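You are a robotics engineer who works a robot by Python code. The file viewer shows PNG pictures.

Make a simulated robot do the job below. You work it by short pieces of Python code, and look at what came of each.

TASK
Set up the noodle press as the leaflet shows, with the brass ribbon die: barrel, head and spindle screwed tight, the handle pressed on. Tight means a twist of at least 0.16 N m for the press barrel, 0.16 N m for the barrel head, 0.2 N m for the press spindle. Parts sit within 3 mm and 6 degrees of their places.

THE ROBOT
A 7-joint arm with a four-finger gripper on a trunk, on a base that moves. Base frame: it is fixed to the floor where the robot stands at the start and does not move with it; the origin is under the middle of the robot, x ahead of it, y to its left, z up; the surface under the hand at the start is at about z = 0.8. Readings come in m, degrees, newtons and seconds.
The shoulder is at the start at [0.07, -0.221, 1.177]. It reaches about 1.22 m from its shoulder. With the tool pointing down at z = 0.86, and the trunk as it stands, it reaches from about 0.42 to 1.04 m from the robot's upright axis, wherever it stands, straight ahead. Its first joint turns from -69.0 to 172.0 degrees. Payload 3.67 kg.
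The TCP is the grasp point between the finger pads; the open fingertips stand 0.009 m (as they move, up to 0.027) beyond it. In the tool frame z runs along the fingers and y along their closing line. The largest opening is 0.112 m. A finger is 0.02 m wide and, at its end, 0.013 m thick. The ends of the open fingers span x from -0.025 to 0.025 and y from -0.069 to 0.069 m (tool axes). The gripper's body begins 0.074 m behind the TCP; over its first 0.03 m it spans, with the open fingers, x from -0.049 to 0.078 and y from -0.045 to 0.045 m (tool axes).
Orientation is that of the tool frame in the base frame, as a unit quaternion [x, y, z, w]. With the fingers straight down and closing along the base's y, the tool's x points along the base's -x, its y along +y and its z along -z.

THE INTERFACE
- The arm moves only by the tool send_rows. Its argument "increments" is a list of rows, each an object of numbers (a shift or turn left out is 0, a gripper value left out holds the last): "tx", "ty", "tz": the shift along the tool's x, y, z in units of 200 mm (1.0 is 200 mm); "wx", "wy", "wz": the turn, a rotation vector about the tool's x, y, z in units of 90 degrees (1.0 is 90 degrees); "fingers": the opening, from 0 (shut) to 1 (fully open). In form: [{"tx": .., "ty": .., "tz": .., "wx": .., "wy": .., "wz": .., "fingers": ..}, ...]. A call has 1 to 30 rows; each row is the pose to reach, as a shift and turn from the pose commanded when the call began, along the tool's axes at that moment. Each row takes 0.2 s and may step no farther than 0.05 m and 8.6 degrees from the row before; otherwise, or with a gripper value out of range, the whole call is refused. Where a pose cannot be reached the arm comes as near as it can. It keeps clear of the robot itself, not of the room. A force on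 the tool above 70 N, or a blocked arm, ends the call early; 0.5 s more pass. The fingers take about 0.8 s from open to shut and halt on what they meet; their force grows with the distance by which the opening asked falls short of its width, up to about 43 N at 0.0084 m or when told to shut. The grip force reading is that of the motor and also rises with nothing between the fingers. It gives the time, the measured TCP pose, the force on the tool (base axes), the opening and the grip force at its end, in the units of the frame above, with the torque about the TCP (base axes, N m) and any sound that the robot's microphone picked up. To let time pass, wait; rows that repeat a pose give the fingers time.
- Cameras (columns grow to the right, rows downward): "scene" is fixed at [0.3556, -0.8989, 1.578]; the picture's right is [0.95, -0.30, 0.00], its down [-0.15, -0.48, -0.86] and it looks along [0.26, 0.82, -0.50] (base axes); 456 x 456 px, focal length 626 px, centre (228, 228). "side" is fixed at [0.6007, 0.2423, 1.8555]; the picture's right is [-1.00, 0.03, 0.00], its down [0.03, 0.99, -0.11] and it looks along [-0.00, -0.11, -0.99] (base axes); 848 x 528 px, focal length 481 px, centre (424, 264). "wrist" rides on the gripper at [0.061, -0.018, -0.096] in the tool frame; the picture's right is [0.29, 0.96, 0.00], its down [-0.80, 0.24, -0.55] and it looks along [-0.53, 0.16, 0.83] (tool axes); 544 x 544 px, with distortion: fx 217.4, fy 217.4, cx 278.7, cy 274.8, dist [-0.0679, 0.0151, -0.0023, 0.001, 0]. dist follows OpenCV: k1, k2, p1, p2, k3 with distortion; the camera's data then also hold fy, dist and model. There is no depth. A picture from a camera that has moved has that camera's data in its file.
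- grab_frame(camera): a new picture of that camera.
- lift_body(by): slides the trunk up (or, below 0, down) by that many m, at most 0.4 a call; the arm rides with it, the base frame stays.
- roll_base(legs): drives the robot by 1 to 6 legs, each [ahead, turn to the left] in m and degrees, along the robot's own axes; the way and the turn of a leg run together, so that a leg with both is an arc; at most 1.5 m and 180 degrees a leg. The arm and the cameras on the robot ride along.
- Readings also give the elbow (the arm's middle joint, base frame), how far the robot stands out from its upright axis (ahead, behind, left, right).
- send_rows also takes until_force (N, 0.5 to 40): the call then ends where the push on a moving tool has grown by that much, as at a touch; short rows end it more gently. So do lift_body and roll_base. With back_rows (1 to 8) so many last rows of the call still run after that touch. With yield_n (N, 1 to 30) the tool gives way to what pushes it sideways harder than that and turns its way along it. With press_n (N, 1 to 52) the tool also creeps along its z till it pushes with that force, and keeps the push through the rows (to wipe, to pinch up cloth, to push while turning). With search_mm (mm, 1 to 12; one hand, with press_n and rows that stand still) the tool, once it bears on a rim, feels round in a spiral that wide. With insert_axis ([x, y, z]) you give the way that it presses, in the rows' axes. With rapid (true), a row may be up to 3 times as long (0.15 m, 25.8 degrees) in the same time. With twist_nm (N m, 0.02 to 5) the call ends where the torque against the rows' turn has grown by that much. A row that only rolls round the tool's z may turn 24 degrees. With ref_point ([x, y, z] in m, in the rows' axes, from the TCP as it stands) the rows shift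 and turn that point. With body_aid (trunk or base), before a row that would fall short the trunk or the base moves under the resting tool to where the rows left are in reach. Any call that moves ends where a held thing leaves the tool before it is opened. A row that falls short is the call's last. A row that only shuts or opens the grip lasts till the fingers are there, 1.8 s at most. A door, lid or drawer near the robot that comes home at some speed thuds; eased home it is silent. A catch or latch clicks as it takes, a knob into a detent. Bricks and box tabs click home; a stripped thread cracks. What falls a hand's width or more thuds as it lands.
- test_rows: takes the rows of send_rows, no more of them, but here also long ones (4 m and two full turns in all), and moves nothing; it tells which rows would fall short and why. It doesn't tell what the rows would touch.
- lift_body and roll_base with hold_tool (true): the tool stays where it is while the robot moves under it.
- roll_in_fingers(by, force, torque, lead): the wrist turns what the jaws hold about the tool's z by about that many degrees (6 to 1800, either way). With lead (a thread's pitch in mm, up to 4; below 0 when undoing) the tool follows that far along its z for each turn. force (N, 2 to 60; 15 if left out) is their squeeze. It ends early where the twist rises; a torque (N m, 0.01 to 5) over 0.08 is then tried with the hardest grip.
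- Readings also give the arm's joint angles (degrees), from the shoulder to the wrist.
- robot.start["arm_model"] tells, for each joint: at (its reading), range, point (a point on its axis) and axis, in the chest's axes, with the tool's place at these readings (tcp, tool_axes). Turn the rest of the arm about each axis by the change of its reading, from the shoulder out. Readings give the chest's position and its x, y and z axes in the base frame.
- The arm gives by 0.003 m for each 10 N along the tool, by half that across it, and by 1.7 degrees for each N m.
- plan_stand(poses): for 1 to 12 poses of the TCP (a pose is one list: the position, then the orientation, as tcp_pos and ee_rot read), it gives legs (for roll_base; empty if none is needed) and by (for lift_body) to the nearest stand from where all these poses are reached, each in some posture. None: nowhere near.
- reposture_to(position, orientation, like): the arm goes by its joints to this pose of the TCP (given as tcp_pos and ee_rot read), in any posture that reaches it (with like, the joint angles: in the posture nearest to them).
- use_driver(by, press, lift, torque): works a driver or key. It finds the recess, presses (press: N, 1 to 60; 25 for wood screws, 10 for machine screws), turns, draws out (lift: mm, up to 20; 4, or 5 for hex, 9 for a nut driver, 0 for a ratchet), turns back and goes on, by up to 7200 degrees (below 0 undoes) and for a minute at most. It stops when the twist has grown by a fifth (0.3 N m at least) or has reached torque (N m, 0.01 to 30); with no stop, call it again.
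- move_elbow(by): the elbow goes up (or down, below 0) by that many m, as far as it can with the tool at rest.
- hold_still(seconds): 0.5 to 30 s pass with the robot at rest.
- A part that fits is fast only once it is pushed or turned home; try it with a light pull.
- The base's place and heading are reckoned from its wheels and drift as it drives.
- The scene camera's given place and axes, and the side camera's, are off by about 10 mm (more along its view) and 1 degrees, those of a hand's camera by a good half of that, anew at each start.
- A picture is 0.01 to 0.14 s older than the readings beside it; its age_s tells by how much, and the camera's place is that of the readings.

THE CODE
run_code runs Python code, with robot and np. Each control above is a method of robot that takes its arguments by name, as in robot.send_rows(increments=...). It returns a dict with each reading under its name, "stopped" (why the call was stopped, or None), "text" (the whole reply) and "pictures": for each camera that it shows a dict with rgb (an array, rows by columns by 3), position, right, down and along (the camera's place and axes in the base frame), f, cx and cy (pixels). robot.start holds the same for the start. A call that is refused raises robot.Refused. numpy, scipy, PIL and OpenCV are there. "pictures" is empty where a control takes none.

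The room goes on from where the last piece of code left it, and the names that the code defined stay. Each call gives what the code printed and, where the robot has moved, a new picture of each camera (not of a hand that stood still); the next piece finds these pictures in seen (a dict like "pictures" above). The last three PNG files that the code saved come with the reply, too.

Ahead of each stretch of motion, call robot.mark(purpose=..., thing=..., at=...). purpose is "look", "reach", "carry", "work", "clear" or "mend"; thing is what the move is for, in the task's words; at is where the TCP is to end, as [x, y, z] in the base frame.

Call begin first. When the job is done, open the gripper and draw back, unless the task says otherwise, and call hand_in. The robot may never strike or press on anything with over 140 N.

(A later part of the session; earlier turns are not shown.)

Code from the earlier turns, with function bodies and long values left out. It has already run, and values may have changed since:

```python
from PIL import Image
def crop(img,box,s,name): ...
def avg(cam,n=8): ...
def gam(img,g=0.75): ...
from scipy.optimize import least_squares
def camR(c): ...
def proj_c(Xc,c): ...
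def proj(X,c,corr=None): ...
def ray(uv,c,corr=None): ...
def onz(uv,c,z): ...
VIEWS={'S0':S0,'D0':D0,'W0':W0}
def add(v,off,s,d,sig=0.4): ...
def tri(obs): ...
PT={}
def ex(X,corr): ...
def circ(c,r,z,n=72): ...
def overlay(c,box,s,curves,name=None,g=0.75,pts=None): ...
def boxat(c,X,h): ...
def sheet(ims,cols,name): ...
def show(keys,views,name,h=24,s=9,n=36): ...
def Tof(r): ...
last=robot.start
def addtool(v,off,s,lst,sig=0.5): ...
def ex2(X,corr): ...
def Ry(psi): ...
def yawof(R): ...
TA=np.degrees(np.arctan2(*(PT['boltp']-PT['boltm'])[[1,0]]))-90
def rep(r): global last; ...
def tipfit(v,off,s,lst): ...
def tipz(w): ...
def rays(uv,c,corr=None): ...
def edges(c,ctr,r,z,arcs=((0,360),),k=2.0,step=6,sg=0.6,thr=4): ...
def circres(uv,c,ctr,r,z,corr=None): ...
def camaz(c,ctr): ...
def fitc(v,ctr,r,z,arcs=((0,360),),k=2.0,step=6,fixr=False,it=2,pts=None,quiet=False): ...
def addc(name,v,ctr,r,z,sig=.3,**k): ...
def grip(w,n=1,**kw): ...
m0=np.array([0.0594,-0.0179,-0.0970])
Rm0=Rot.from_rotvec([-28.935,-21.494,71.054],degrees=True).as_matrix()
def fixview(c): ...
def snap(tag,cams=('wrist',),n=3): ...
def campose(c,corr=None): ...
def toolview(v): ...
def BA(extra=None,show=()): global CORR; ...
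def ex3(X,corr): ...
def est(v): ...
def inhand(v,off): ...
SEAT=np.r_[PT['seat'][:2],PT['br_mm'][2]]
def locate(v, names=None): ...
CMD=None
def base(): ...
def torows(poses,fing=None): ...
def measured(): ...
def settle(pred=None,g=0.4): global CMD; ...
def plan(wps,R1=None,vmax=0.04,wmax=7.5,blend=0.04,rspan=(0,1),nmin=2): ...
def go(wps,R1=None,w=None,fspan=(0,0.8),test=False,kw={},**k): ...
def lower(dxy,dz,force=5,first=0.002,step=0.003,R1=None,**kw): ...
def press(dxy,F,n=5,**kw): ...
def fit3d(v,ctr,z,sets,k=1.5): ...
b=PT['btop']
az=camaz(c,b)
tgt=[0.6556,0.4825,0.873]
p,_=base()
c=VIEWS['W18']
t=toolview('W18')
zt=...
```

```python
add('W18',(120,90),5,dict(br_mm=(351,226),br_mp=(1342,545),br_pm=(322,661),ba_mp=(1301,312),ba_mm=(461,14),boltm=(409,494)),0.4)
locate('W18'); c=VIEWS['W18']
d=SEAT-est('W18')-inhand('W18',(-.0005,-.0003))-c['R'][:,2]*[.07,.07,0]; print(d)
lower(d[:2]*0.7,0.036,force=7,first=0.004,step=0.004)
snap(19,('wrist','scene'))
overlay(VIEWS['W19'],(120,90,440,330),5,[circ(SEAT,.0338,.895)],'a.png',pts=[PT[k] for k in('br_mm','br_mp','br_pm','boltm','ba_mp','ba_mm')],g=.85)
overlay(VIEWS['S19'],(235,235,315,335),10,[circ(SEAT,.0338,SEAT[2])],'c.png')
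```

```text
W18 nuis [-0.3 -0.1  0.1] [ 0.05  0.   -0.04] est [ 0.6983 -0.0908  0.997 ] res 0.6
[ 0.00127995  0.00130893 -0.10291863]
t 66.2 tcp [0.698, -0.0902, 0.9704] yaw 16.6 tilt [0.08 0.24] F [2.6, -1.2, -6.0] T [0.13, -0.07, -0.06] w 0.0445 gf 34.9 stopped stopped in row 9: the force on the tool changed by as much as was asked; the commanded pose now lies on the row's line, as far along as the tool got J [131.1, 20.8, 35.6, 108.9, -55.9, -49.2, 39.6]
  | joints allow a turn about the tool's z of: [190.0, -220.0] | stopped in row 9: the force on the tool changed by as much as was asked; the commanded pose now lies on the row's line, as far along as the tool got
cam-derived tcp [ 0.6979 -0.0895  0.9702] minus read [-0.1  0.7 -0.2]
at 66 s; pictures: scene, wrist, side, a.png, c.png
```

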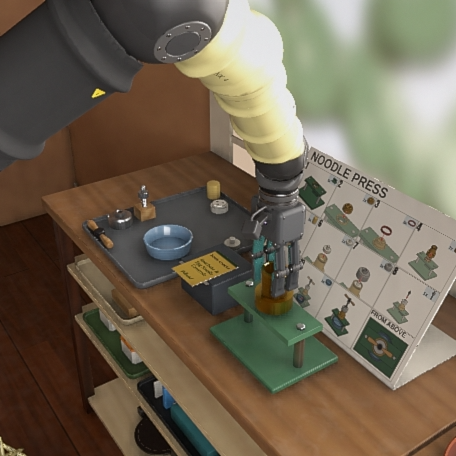

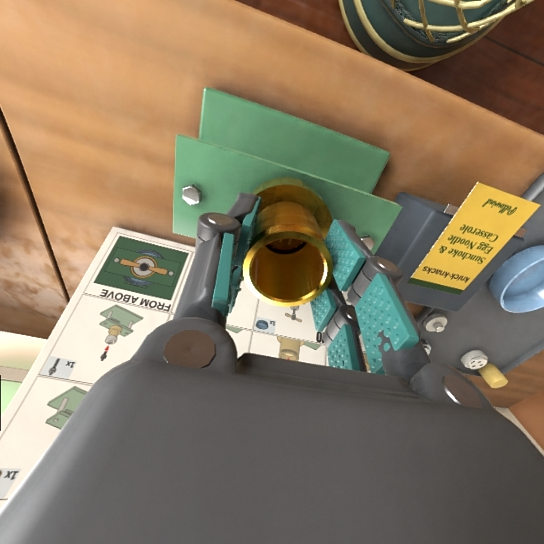

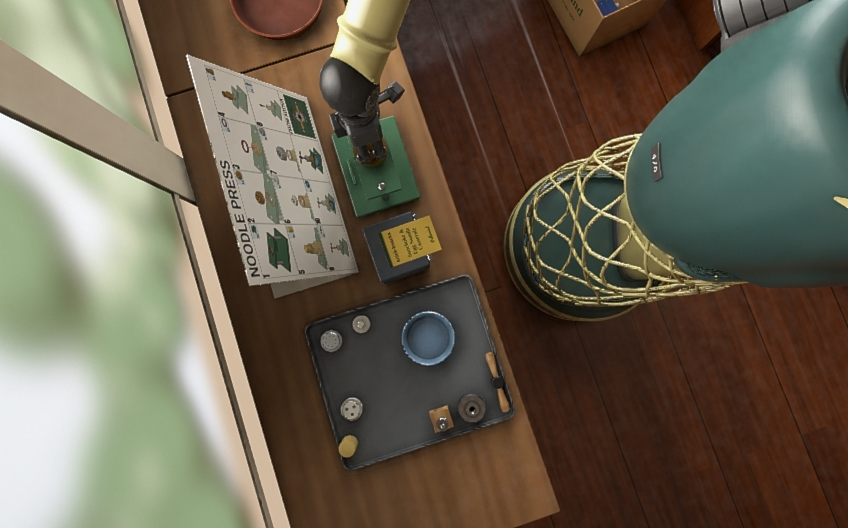

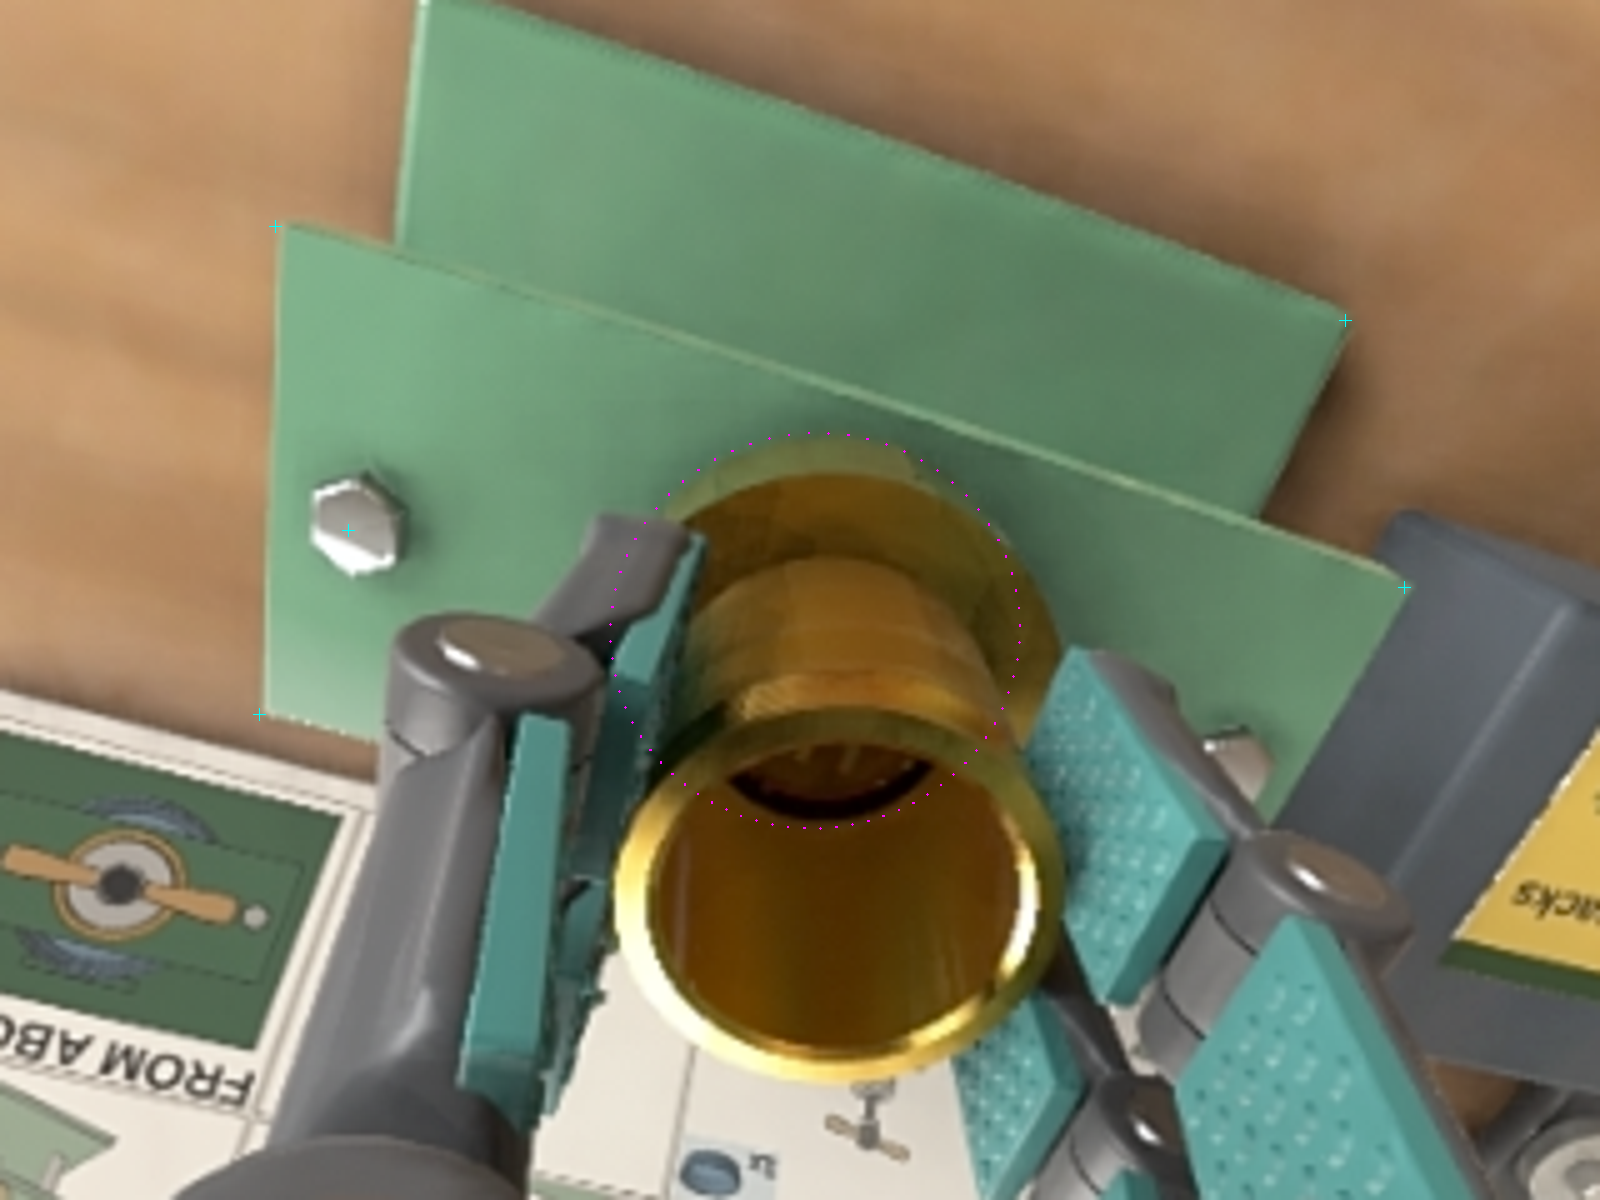

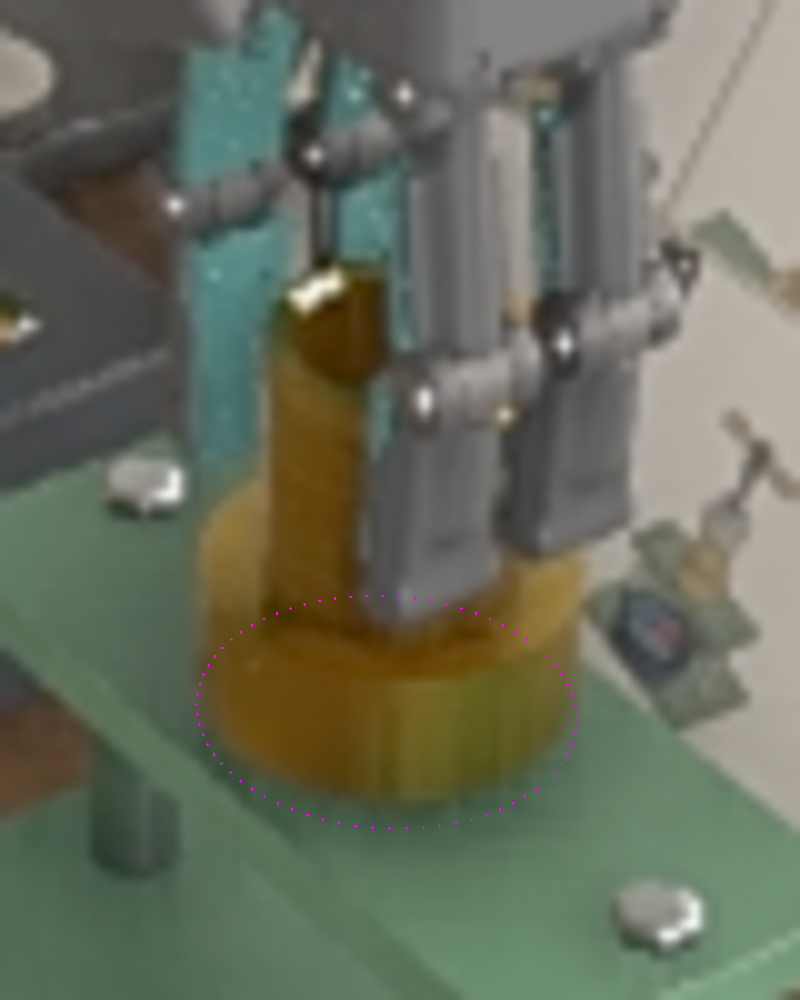

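```python
robot.mark(purpose='work',thing='press barrel',at=[SEAT[0],SEAT[1],0.965])
press((0.0007,-0.0002),8,n=6)
snap(20,('wrist','scene'))
overlay(VIEWS['S20'],(235,235,315,335),10,[circ(SEAT,.0338,SEAT[2])],'c.png')
```

```text
t 67.5 tcp [0.698, -0.0902, 0.9704] yaw 16.6 tilt [0.08 0.24] F [-1.4, -3.8, 2.3] T [0.03, 0.05, -0.04] w 0.0445 gf 34.3 stopped None J [131.0, 20.7, 35.6, 108.8, -55.7, -49.3, 39.4]
  | mean force: [-1.82, -3.13, 3.14] | joints allow a turn about the tool's z of: [190.0, -220.0]
cam-derived tcp [ 0.698  -0.0895  0.9703] minus read [-0.   0.7 -0.1]
at 68 s; pictures: scene, wrist, side, c.png
```

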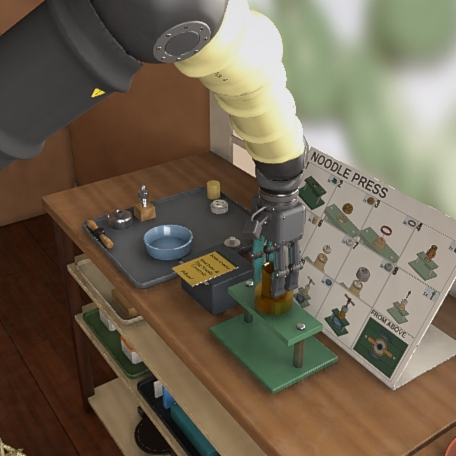

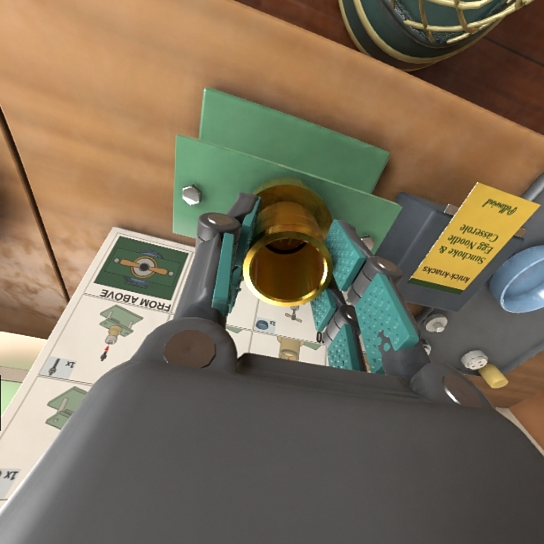

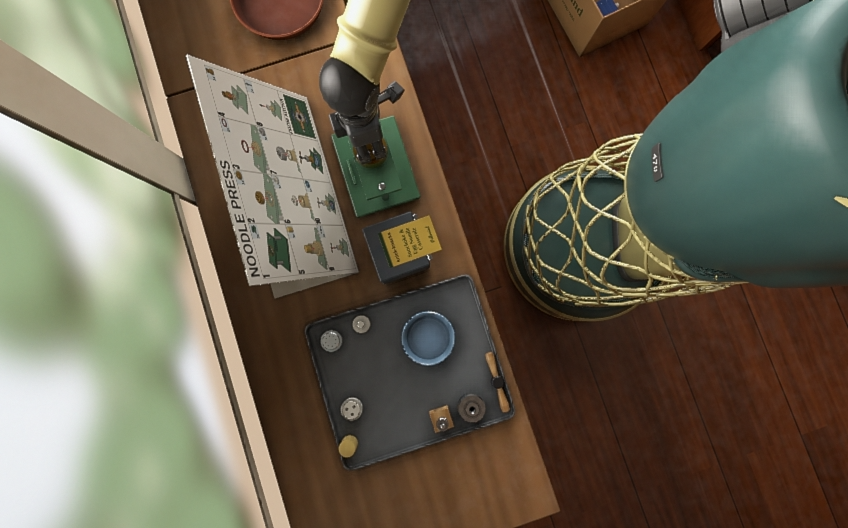

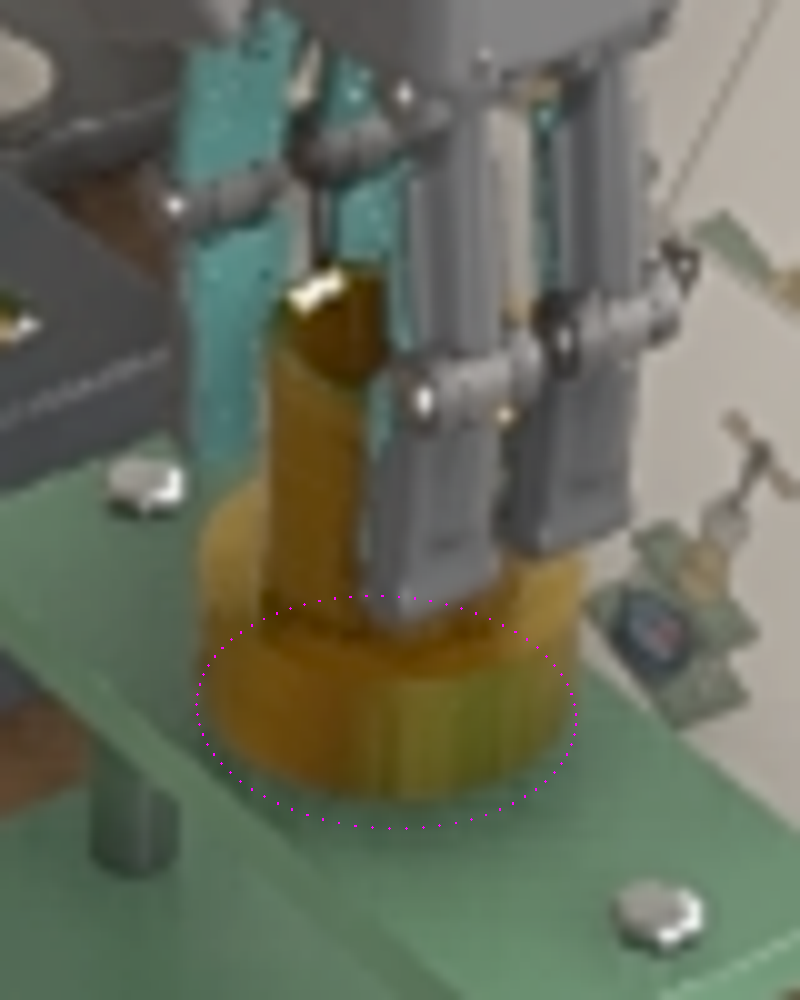

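```python
rep(robot.roll_in_fingers(by=360,force=25,torque=0.26,lead=1.5)); settle()
snap(21,('wrist','scene'))
sheet([overlay(VIEWS[k],(240,250,310,330),10,[circ(SEAT,.0338,SEAT[2])]) for k in('S20','S21')],2,'c.png')
```

```text
t 98.6 tcp [0.6999, -0.0886, 0.9704] yaw 16.4 tilt [-0.11 -0.02] F [-0.1, -0.1, -0.3] T [0.0, 0.0, 0.02] w 0.0667 gf 0.0 stopped None J [131.4, 19.9, 34.8, 108.8, -55.0, -48.6, 38.9]
  | mean force: [-0.52, -0.14, -0.24] | fingers rolled: 360.0 | strokes: 4
cam-derived tcp [ 0.6996 -0.0901  0.9698] minus read [-0.3 -1.5 -0.6]
at 99 s; pictures: scene, wrist, side, c.png
```

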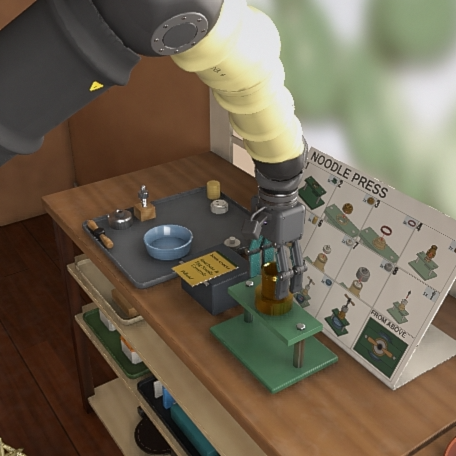

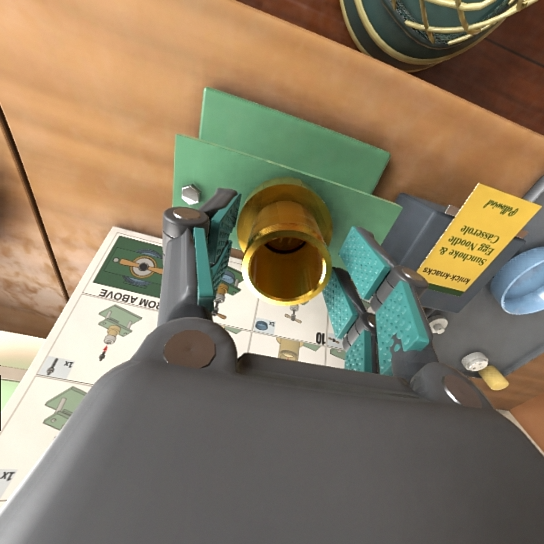

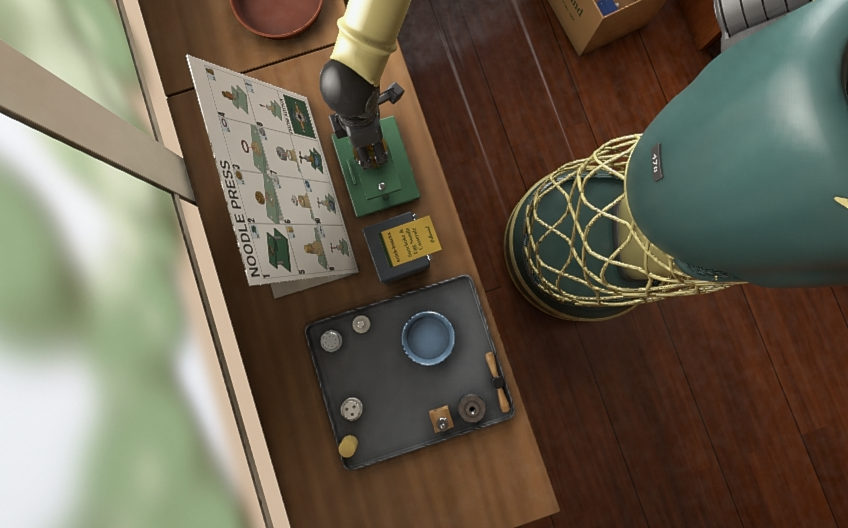

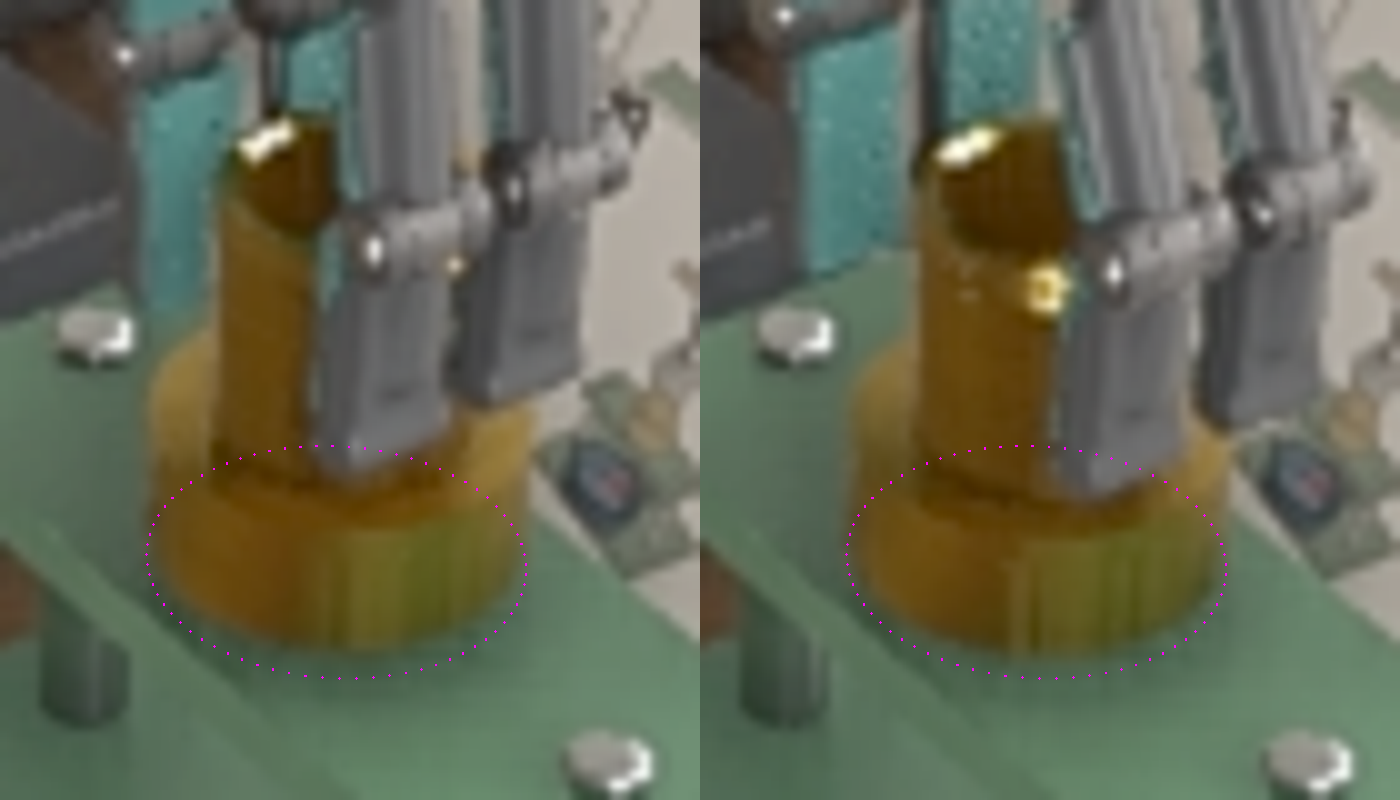

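```python
def barz(v,z0):
    c=VIEWS[v]; az=camaz(c,SEAT); uv=edges(c,SEAT,.0235,z0,((az+100,az+260),),3,5); uv2=edges(c,SEAT,.0338,z0-.0478,((az-60,az+60),),3,5)
    s=least_squares(lambda x:np.r_[circres(uv,c,x[:2],.0235,x[2]),circres(uv2,c,x[:2],.0338,x[2]-.0478)],[*SEAT[:2],z0],loss='soft_l1',f_scale=.2,x_scale=.001); print(v,np.round(s.x,4),np.median(abs(s.fun)))
barz('W20',.975); barz('W21',.974)
rep(robot.roll_in_fingers(by=1260,force=25,torque=0.26,lead=1.5)); settle()
snap(22,('wrist','scene'))
sheet([overlay(VIEWS[k],(240,250,310,330),10,[circ(SEAT,.0338,SEAT[2])]) for k in('S21','S22')],2,'c.png')
```

```text
W20 [ 0.6981 -0.0895  0.9748] 0.1196645717369592
W21 [ 0.6998 -0.0908  0.9737] 0.10601771721149657
t 167.0 tcp [0.6976, -0.0897, 0.9655] yaw -63.5 tilt [0.06 0.1 ] F [0.2, 1.0, -0.1] T [0.01, 0.02, 0.0] w 0.0667 gf 0.1 stopped the twist at the wrist rose to the torque asked for J [140.0, 1.8, 16.7, 108.8, -21.6, -34.5, 93.4]
  | mean force: [-0.21, 0.26, 0.09] | fingers rolled: 855.0 | strokes: 7 | stopped: the twist at the wrist rose to the torque asked for
cam-derived tcp [ 0.6991 -0.0876  0.9656] minus read [1.5 2.1 0.1]
at 167 s; pictures: scene, wrist, side, c.png
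```

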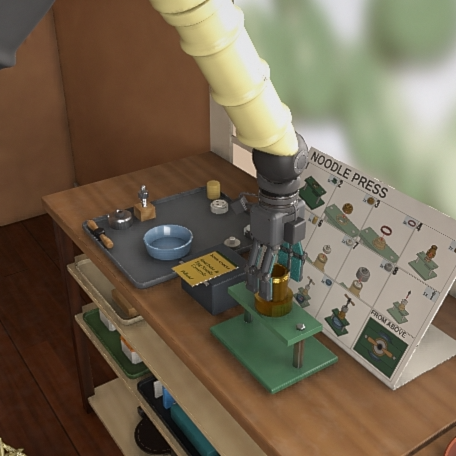

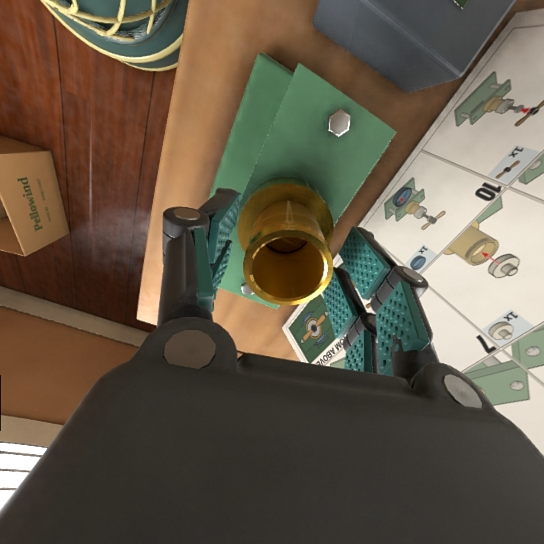

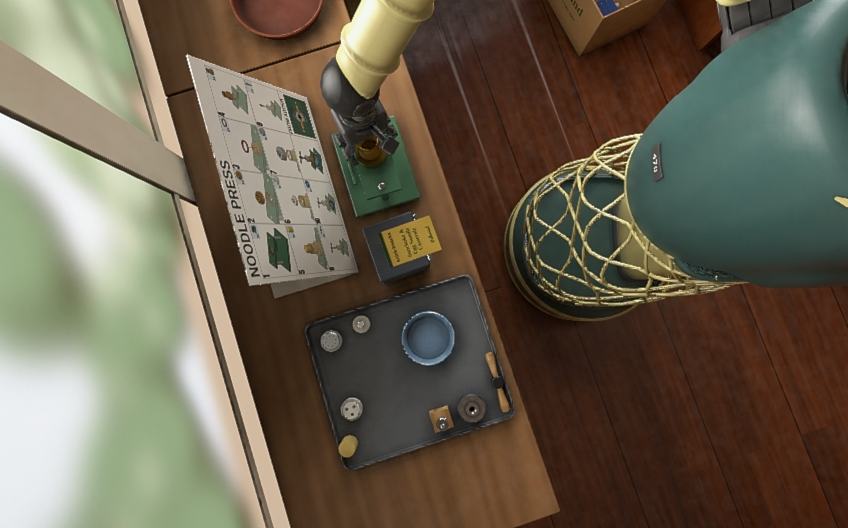

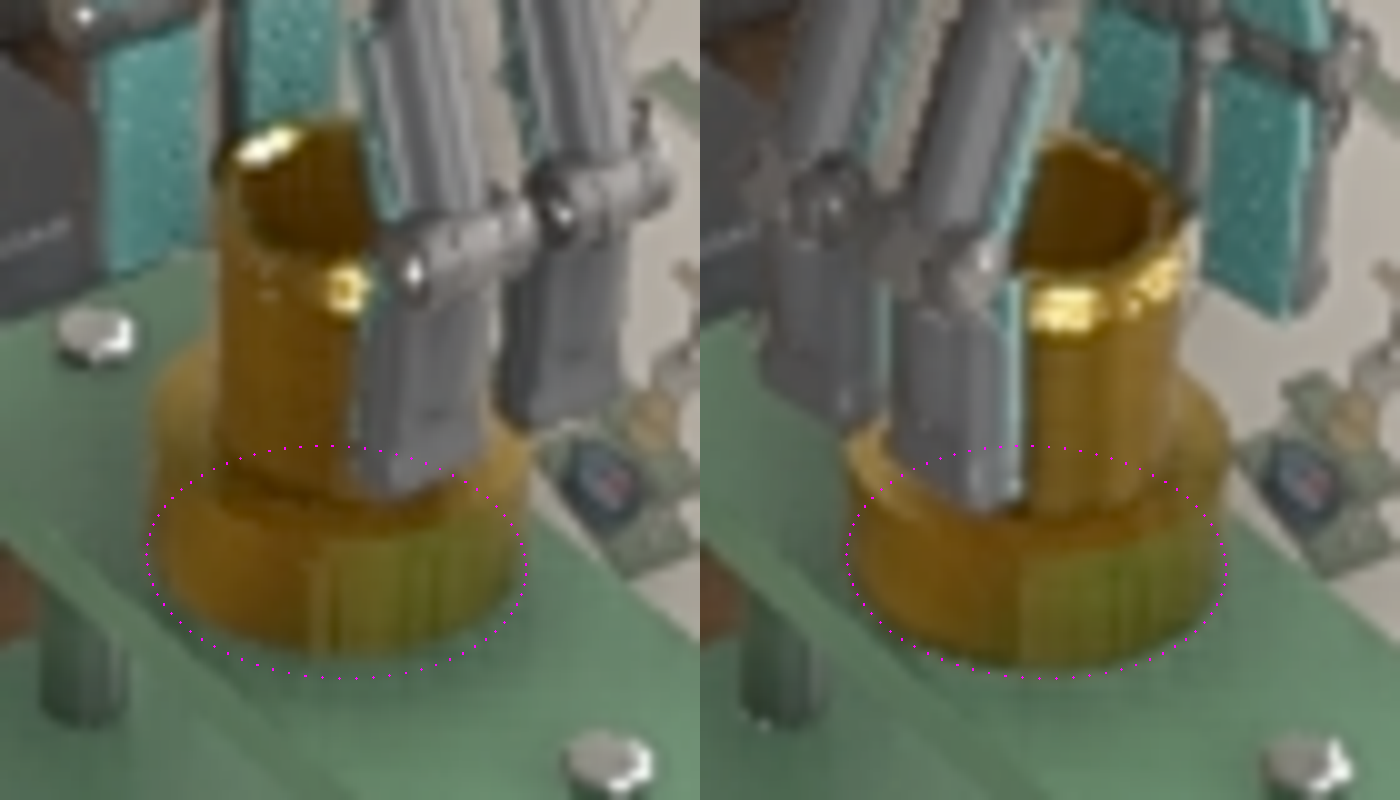

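```python
overlay(VIEWS['W22'],(200,40,420,320),5,[circ(SEAT,.0235,.9705)],'a.png',pts=[PT[k] for k in('br_mp','br_pp','boltp','boltm','ba_mp')],g=.85)
overlay(VIEWS['W21'],(120,80,440,330),5,[circ(SEAT,.0235,.9737)],'b.png',pts=[PT[k] for k in('br_mm','br_mp','br_pm','boltm','ba_mp','ba_mm')],g=.85)
crop(VIEWS['W22']['rgb'],(370,60,544,400),4,'c.png').rotate(-100,expand=True,resample=Image.BICUBIC).save('c.png')
barz('W22',.9705)
```

```text
W22 [ 0.6982 -0.089   0.9718] 0.8129028882253991
at 167 s; pictures: a.png, b.png, c.png
```

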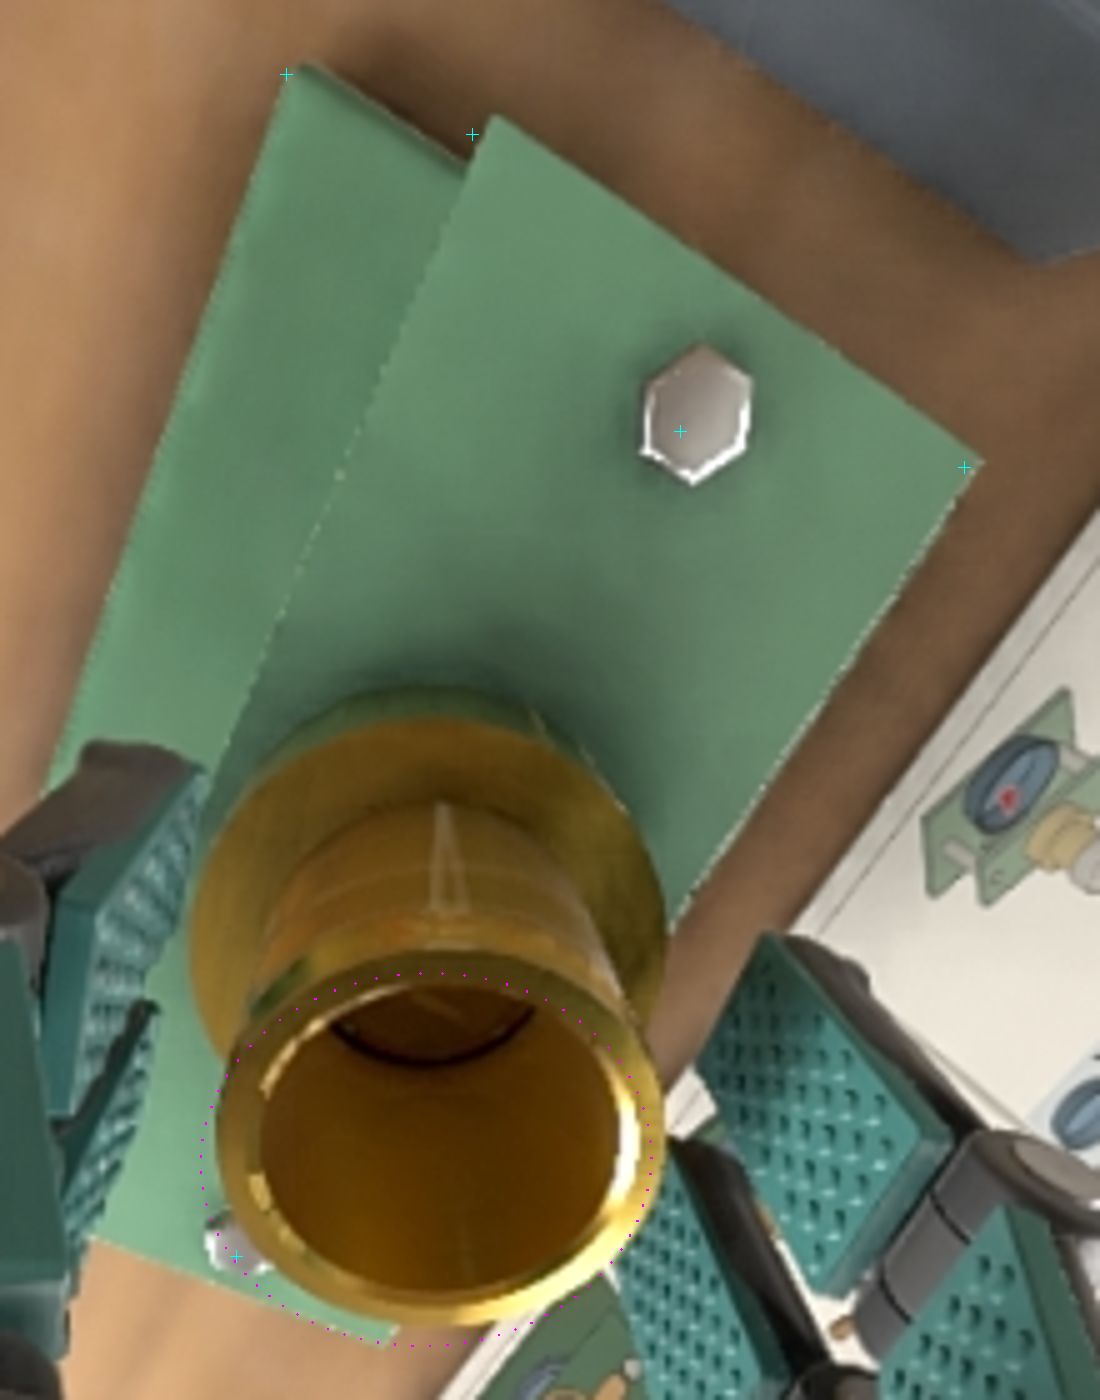

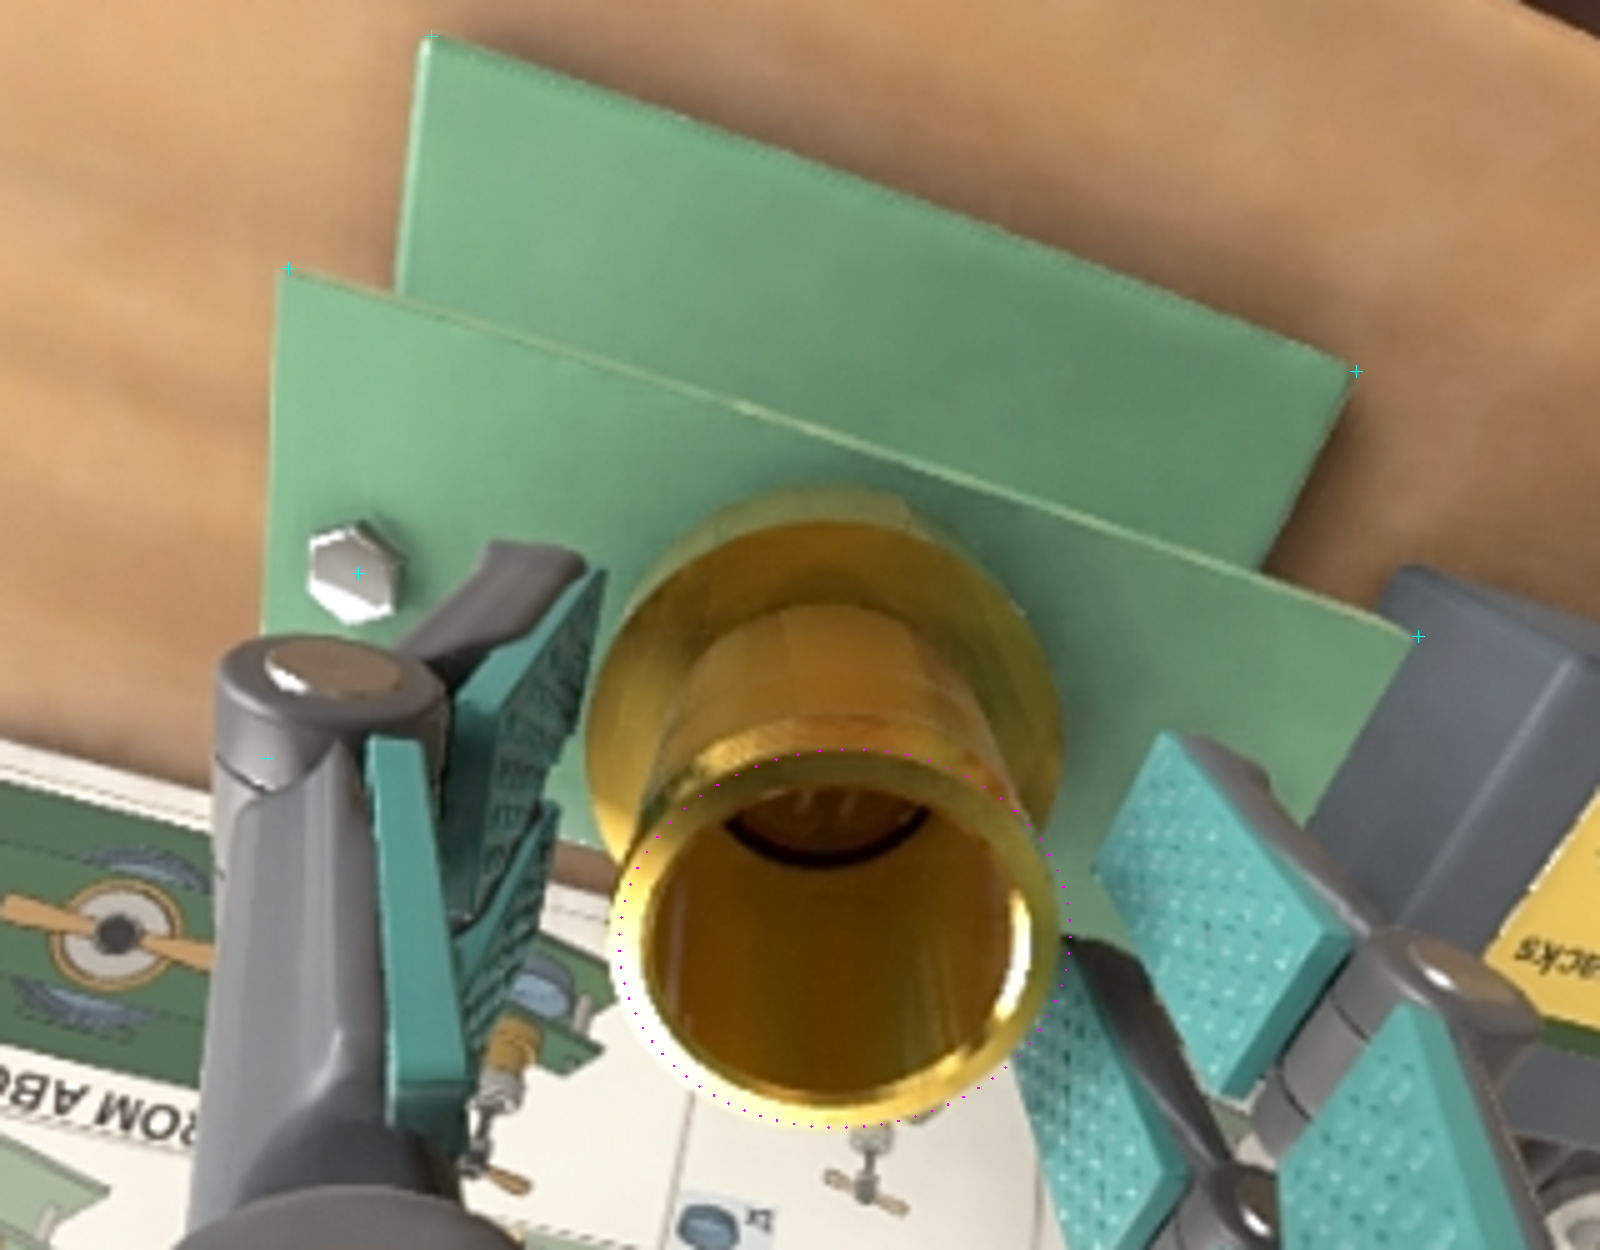

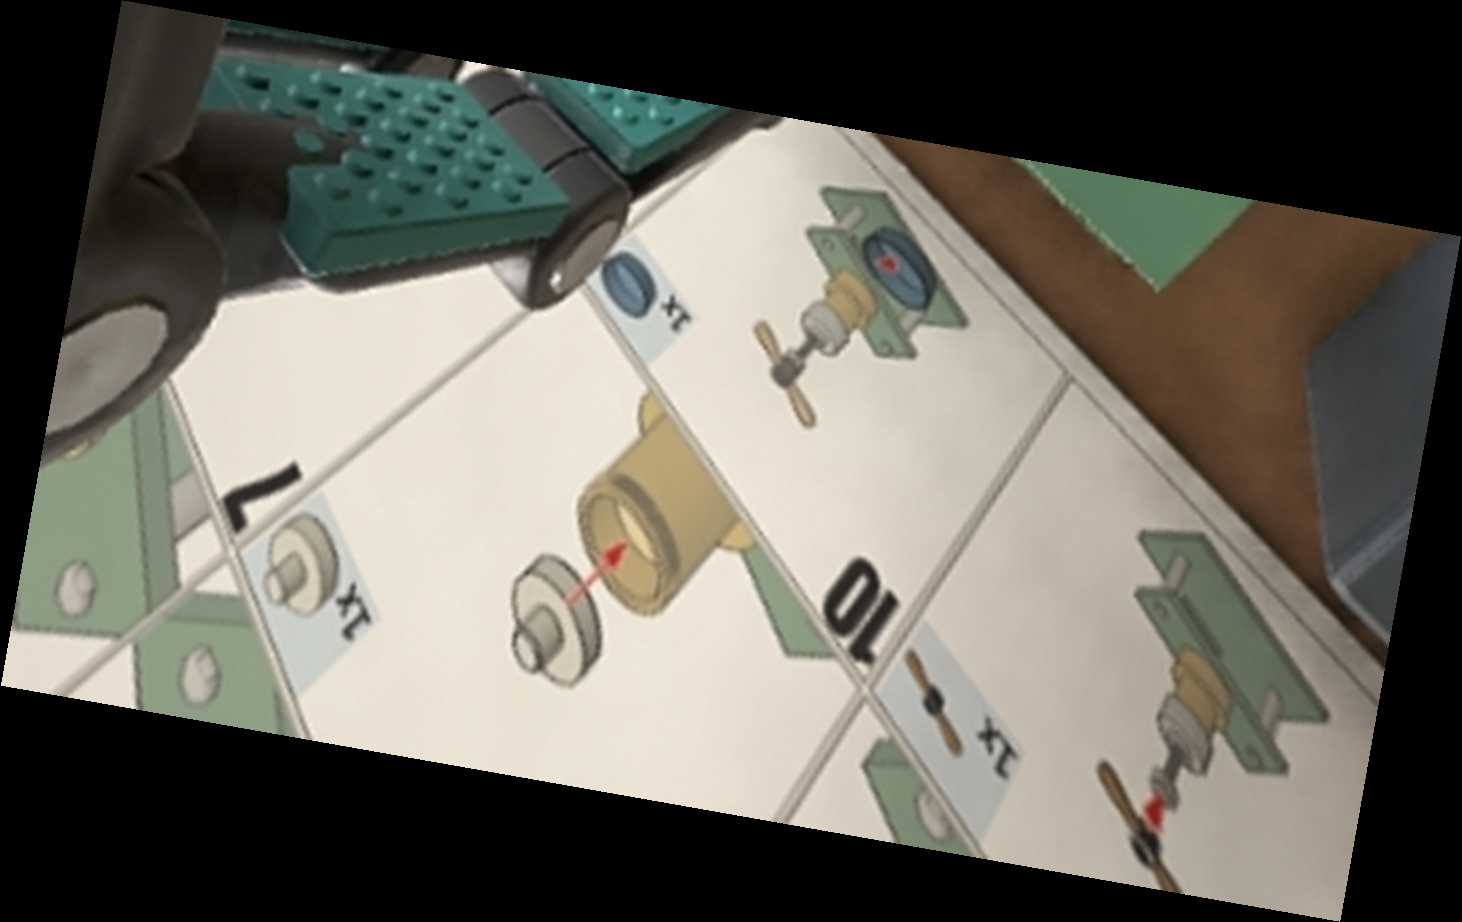

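```python
mN=np.array([0.061,-0.018,-0.096]); BIAS=Ry(TA)@(m0-mN); print(BIAS)
def fixview(c):
    c['pos_raw']=c.get('pos_raw',np.array(c['position'])); c['tcp_read']=c.get('tcp_read',c['tcp']); c['R']=camR(c)@Rm0.T
    c['tcp']=c['pos_raw']-c['R']@mN-BIAS; c['position']=c['tcp']+c['R']@m0
def measured():
    c=robot.grab_frame(camera='wrist')['pictures']['wrist']; R=camR(c)@Rm0.T
    return np.array(c['position'])-R@mN-BIAS,R
for k,c in VIEWS.items():
    if k[0]=='W': fixview(c)
add('W22',(200,40),5,dict(br_mp=(494,113),br_pp=(985,461),boltp=(697,415),ba_mp=(299,62),br_pm=(385,1349)),0.4)
add('W21',(120,80),5,dict(br_mm=(280,268),br_mp=(1411,635),ba_mp=(1354,371),ba_mm=(425,36),boltm=(352,575)),0.4)
BA(ex3,('seat','br_mm','br_mp','br_pp','br_pm','boltp','boltm','btop','dough','knob','spin','head','hub','bowl'))
SEAT=np.r_[PT['seat'][:2],PT['br_mm'][2]]
barz('W21',.974); barz('W22',.9705); barz('W22',.9695)
settle()
```

```text
[0.00150588 0.00054984 0.001     ]
scene [  5.5   6.3 -18.5] [-0.18 -0.09  0.05]
side [ 0.1  0.6 -0.8] [-0.11  0.06 -0.53]
wrist [-4.5 -0.2 -1.9] [-0.67 -0.16  0.41]
W0 [-0.  -0.4  0.7] [-0.04 -0.08 -0.03]
W1 [ 0.1 -0.3  0.8] [ 0.02 -0.03  0.  ]
W2 [-0.9  0.  -0.3] [-0.    0.06  0.02]
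W4 [0.3 0.6 0. ] [ 0.06 -0.   -0.05]
W5 [-0.  -0.3  0.4] [-0.02 -0.03 -0.04]
W6 [ 0.3  0.2 -0.2] [0.02 0.   0.02]
W9 [ 0.7  0.3 -0.6] [ 0.02 -0.02  0.01]
W11 [-0.2 -0.1 -0.2] [ 0.01  0.03 -0.08]
W16 [ 0.3 -0.2  0. ] [-0.06 -0.05  0.01]
W18 [-0.2 -0.   0.3] [ 0.04  0.01 -0.03]
W22 [ 0.3 -0.4 -0.4] [-0.01  0.    0.14]
W21 [-0.3  0.7 -0. ] [ 0.06  0.03 -0.01]
boltm [ 0.7205 -0.1617  0.8991] sd [0.5 0.4 0.9] [('S0', 0.5), ('D0', 0.3), ('W4', 0.2), ('W5', 0.2), ('W6', 0.2), ('W11', 0.3), ('W18', 0.2), ('W21', 0.1)]
boltp [ 0.6778 -0.0177  0.8991] sd [0.4 0.5 1. ] [('S0', 0.6), ('D0', 0.2), ('W22', 0.1)]
bowl [0.5909 0.2933 0.8356] sd [0.9 1.2 1.6] [('S0', 0.0), ('D0', 0.0)]
br_mm [ 0.6883 -0.1864  0.8944] sd [0.4 0.4 0.7] [('S0', 0.3), ('D0', 0.3), ('W4', 0.2), ('W5', 0.2), ('W6', 0.2), ('W11', 0.3), ('W18', 0.1), ('W21', 0.1)]
br_mp [ 0.6377 -0.0143  0.8942] sd [0.3 0.4 0.7] [('S0', 0.1), ('D0', 0.5), ('W4', 0.3), ('W5', 0.1), ('W6', 0.0), ('W11', 0.1), ('W18', 0.2), ('W22', 0.5), ('W21', 0.4)]
br_pm [ 0.7607 -0.1651  0.8948] sd [0.6 0.4 0.7] [('S0', 0.5), ('D0', 0.3), ('W4', 0.2), ('W5', 0.2), ('W6', 0.3), ('W11', 0.2), ('W18', 0.1), ('W22', 0.4)]
br_pp [0.7102 0.0069 0.8947] sd [0.5 0.5 0.8] [('S0', 0.7), ('D0', 0.6), ('W22', 0.3)]
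btop [0.6559 0.4821 0.8775] sd [0.5 0.6 0.7] [('W1', 0.9), ('S1', 0.1), ('D1', 0.4), ('W4', 0.1), ('W9', 0.5), ('W16', 0.1)]
dough [0.7616 0.5113 0.8437] sd [1.1 0.8 1.3] [('S0', 0.2), ('D0', 0.2), ('W16', 0.1)]
head [0.5038 0.4404 0.8408] sd [0.7 1.3 1.6] [('S0', 0.2), ('D0', 0.3), ('W0', 0.1)]
hub [0.4454 0.3899 0.8245] sd [0.7 1.3 1.7] [('S0', 0.3), ('D0', 0.2), ('W0', 0.3)]
knob [0.7338 0.2617 0.8244] sd [0.5 0.5 0.8] [('S0', 0.3), ('D0', 0.4), ('W0', 0.2), ('W1', 0.1), ('W9', 0.1), ('W16', 0.2)]
seat [ 0.6992 -0.0897  0.8999] sd [0.4 0.4 1.3] [('S0', 0.1), ('D0', 0.5)]
spin [0.5677 0.4626 0.8883] sd [0.5 0.6 1.1] [('S0', 0.6), ('D0', 0.2), ('W0', 0.4), ('W16', 0.2)]
W21 [ 0.6994 -0.09    0.9739] 0.14879838154336744
W22 [ 0.6987 -0.0892  0.9693] 0.14943058763414652
W22 [ 0.6987 -0.0892  0.9692] 0.14354612289492943
at 167 s; pictures: none, as the robot has not moved
```

```python
ZB=0.9693
g=PT['dough']; p,_=base()
robot.mark(purpose='reach',thing='dough',at=[g[0],g[1],0.863])
go([[p[0],p[1],1.055],[0.68,0.17,1.03],[g[0],g[1],0.98],[g[0],g[1],0.895]],Ry(TA),w=0.054,fspan=(0.3,0.7),blend=[0.045,0.08,0.06],rspan=(0.12,0.8))
print(last['elbow'])
snap(23,('wrist','scene'))
c=VIEWS['W23']; az=camaz(c,g)
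fitc('W23',g,.0167,g[2],arcs=((az+80,az+280),),k=6)
overlay(c,(190,140,390,340),5,[circ(g,.0167,g[2]),circ(g,.0167,.803)],'a.png',g=.85)
overlay(VIEWS['S23'],(235,235,315,335),9,[circ(SEAT,.0338,SEAT[2]),circ(SEAT,.0235,ZB)],'c.png')
```

```text
t 172.1 tcp [0.7455, 0.4519, 0.9882] yaw 16.8 tilt [ 0.02 -0.11] F [0.0, -0.5, 0.7] T [0.02, 0.01, -0.03] w 0.0541 gf 0.0 stopped None J [92.6, -23.6, 89.4, 44.4, -87.2, -90.6, 51.2]
  | out of reach, approached as far as the arm can: row 18 (row 18: joint 2 at its end (1 is at the shoulder); short by 0.03 m and 0.0 degrees) | joints allow a turn about the tool's z of: [120.0, -220.0]
  track err mm [-14.8 -59.5  92.3] deg [-0.12  0.09  0.3 ]
[0.5327, 0.0212, 1.2029]
cam-derived tcp [0.7468 0.4518 0.9873] minus read [ 1.3 -0.1 -0.9]
W23 ctr [0.7636 0.5123] r 0.0169 z 0.8437 n 34 med 0.06
at 172 s; pictures: scene, wrist, side, a.png, c.png
```

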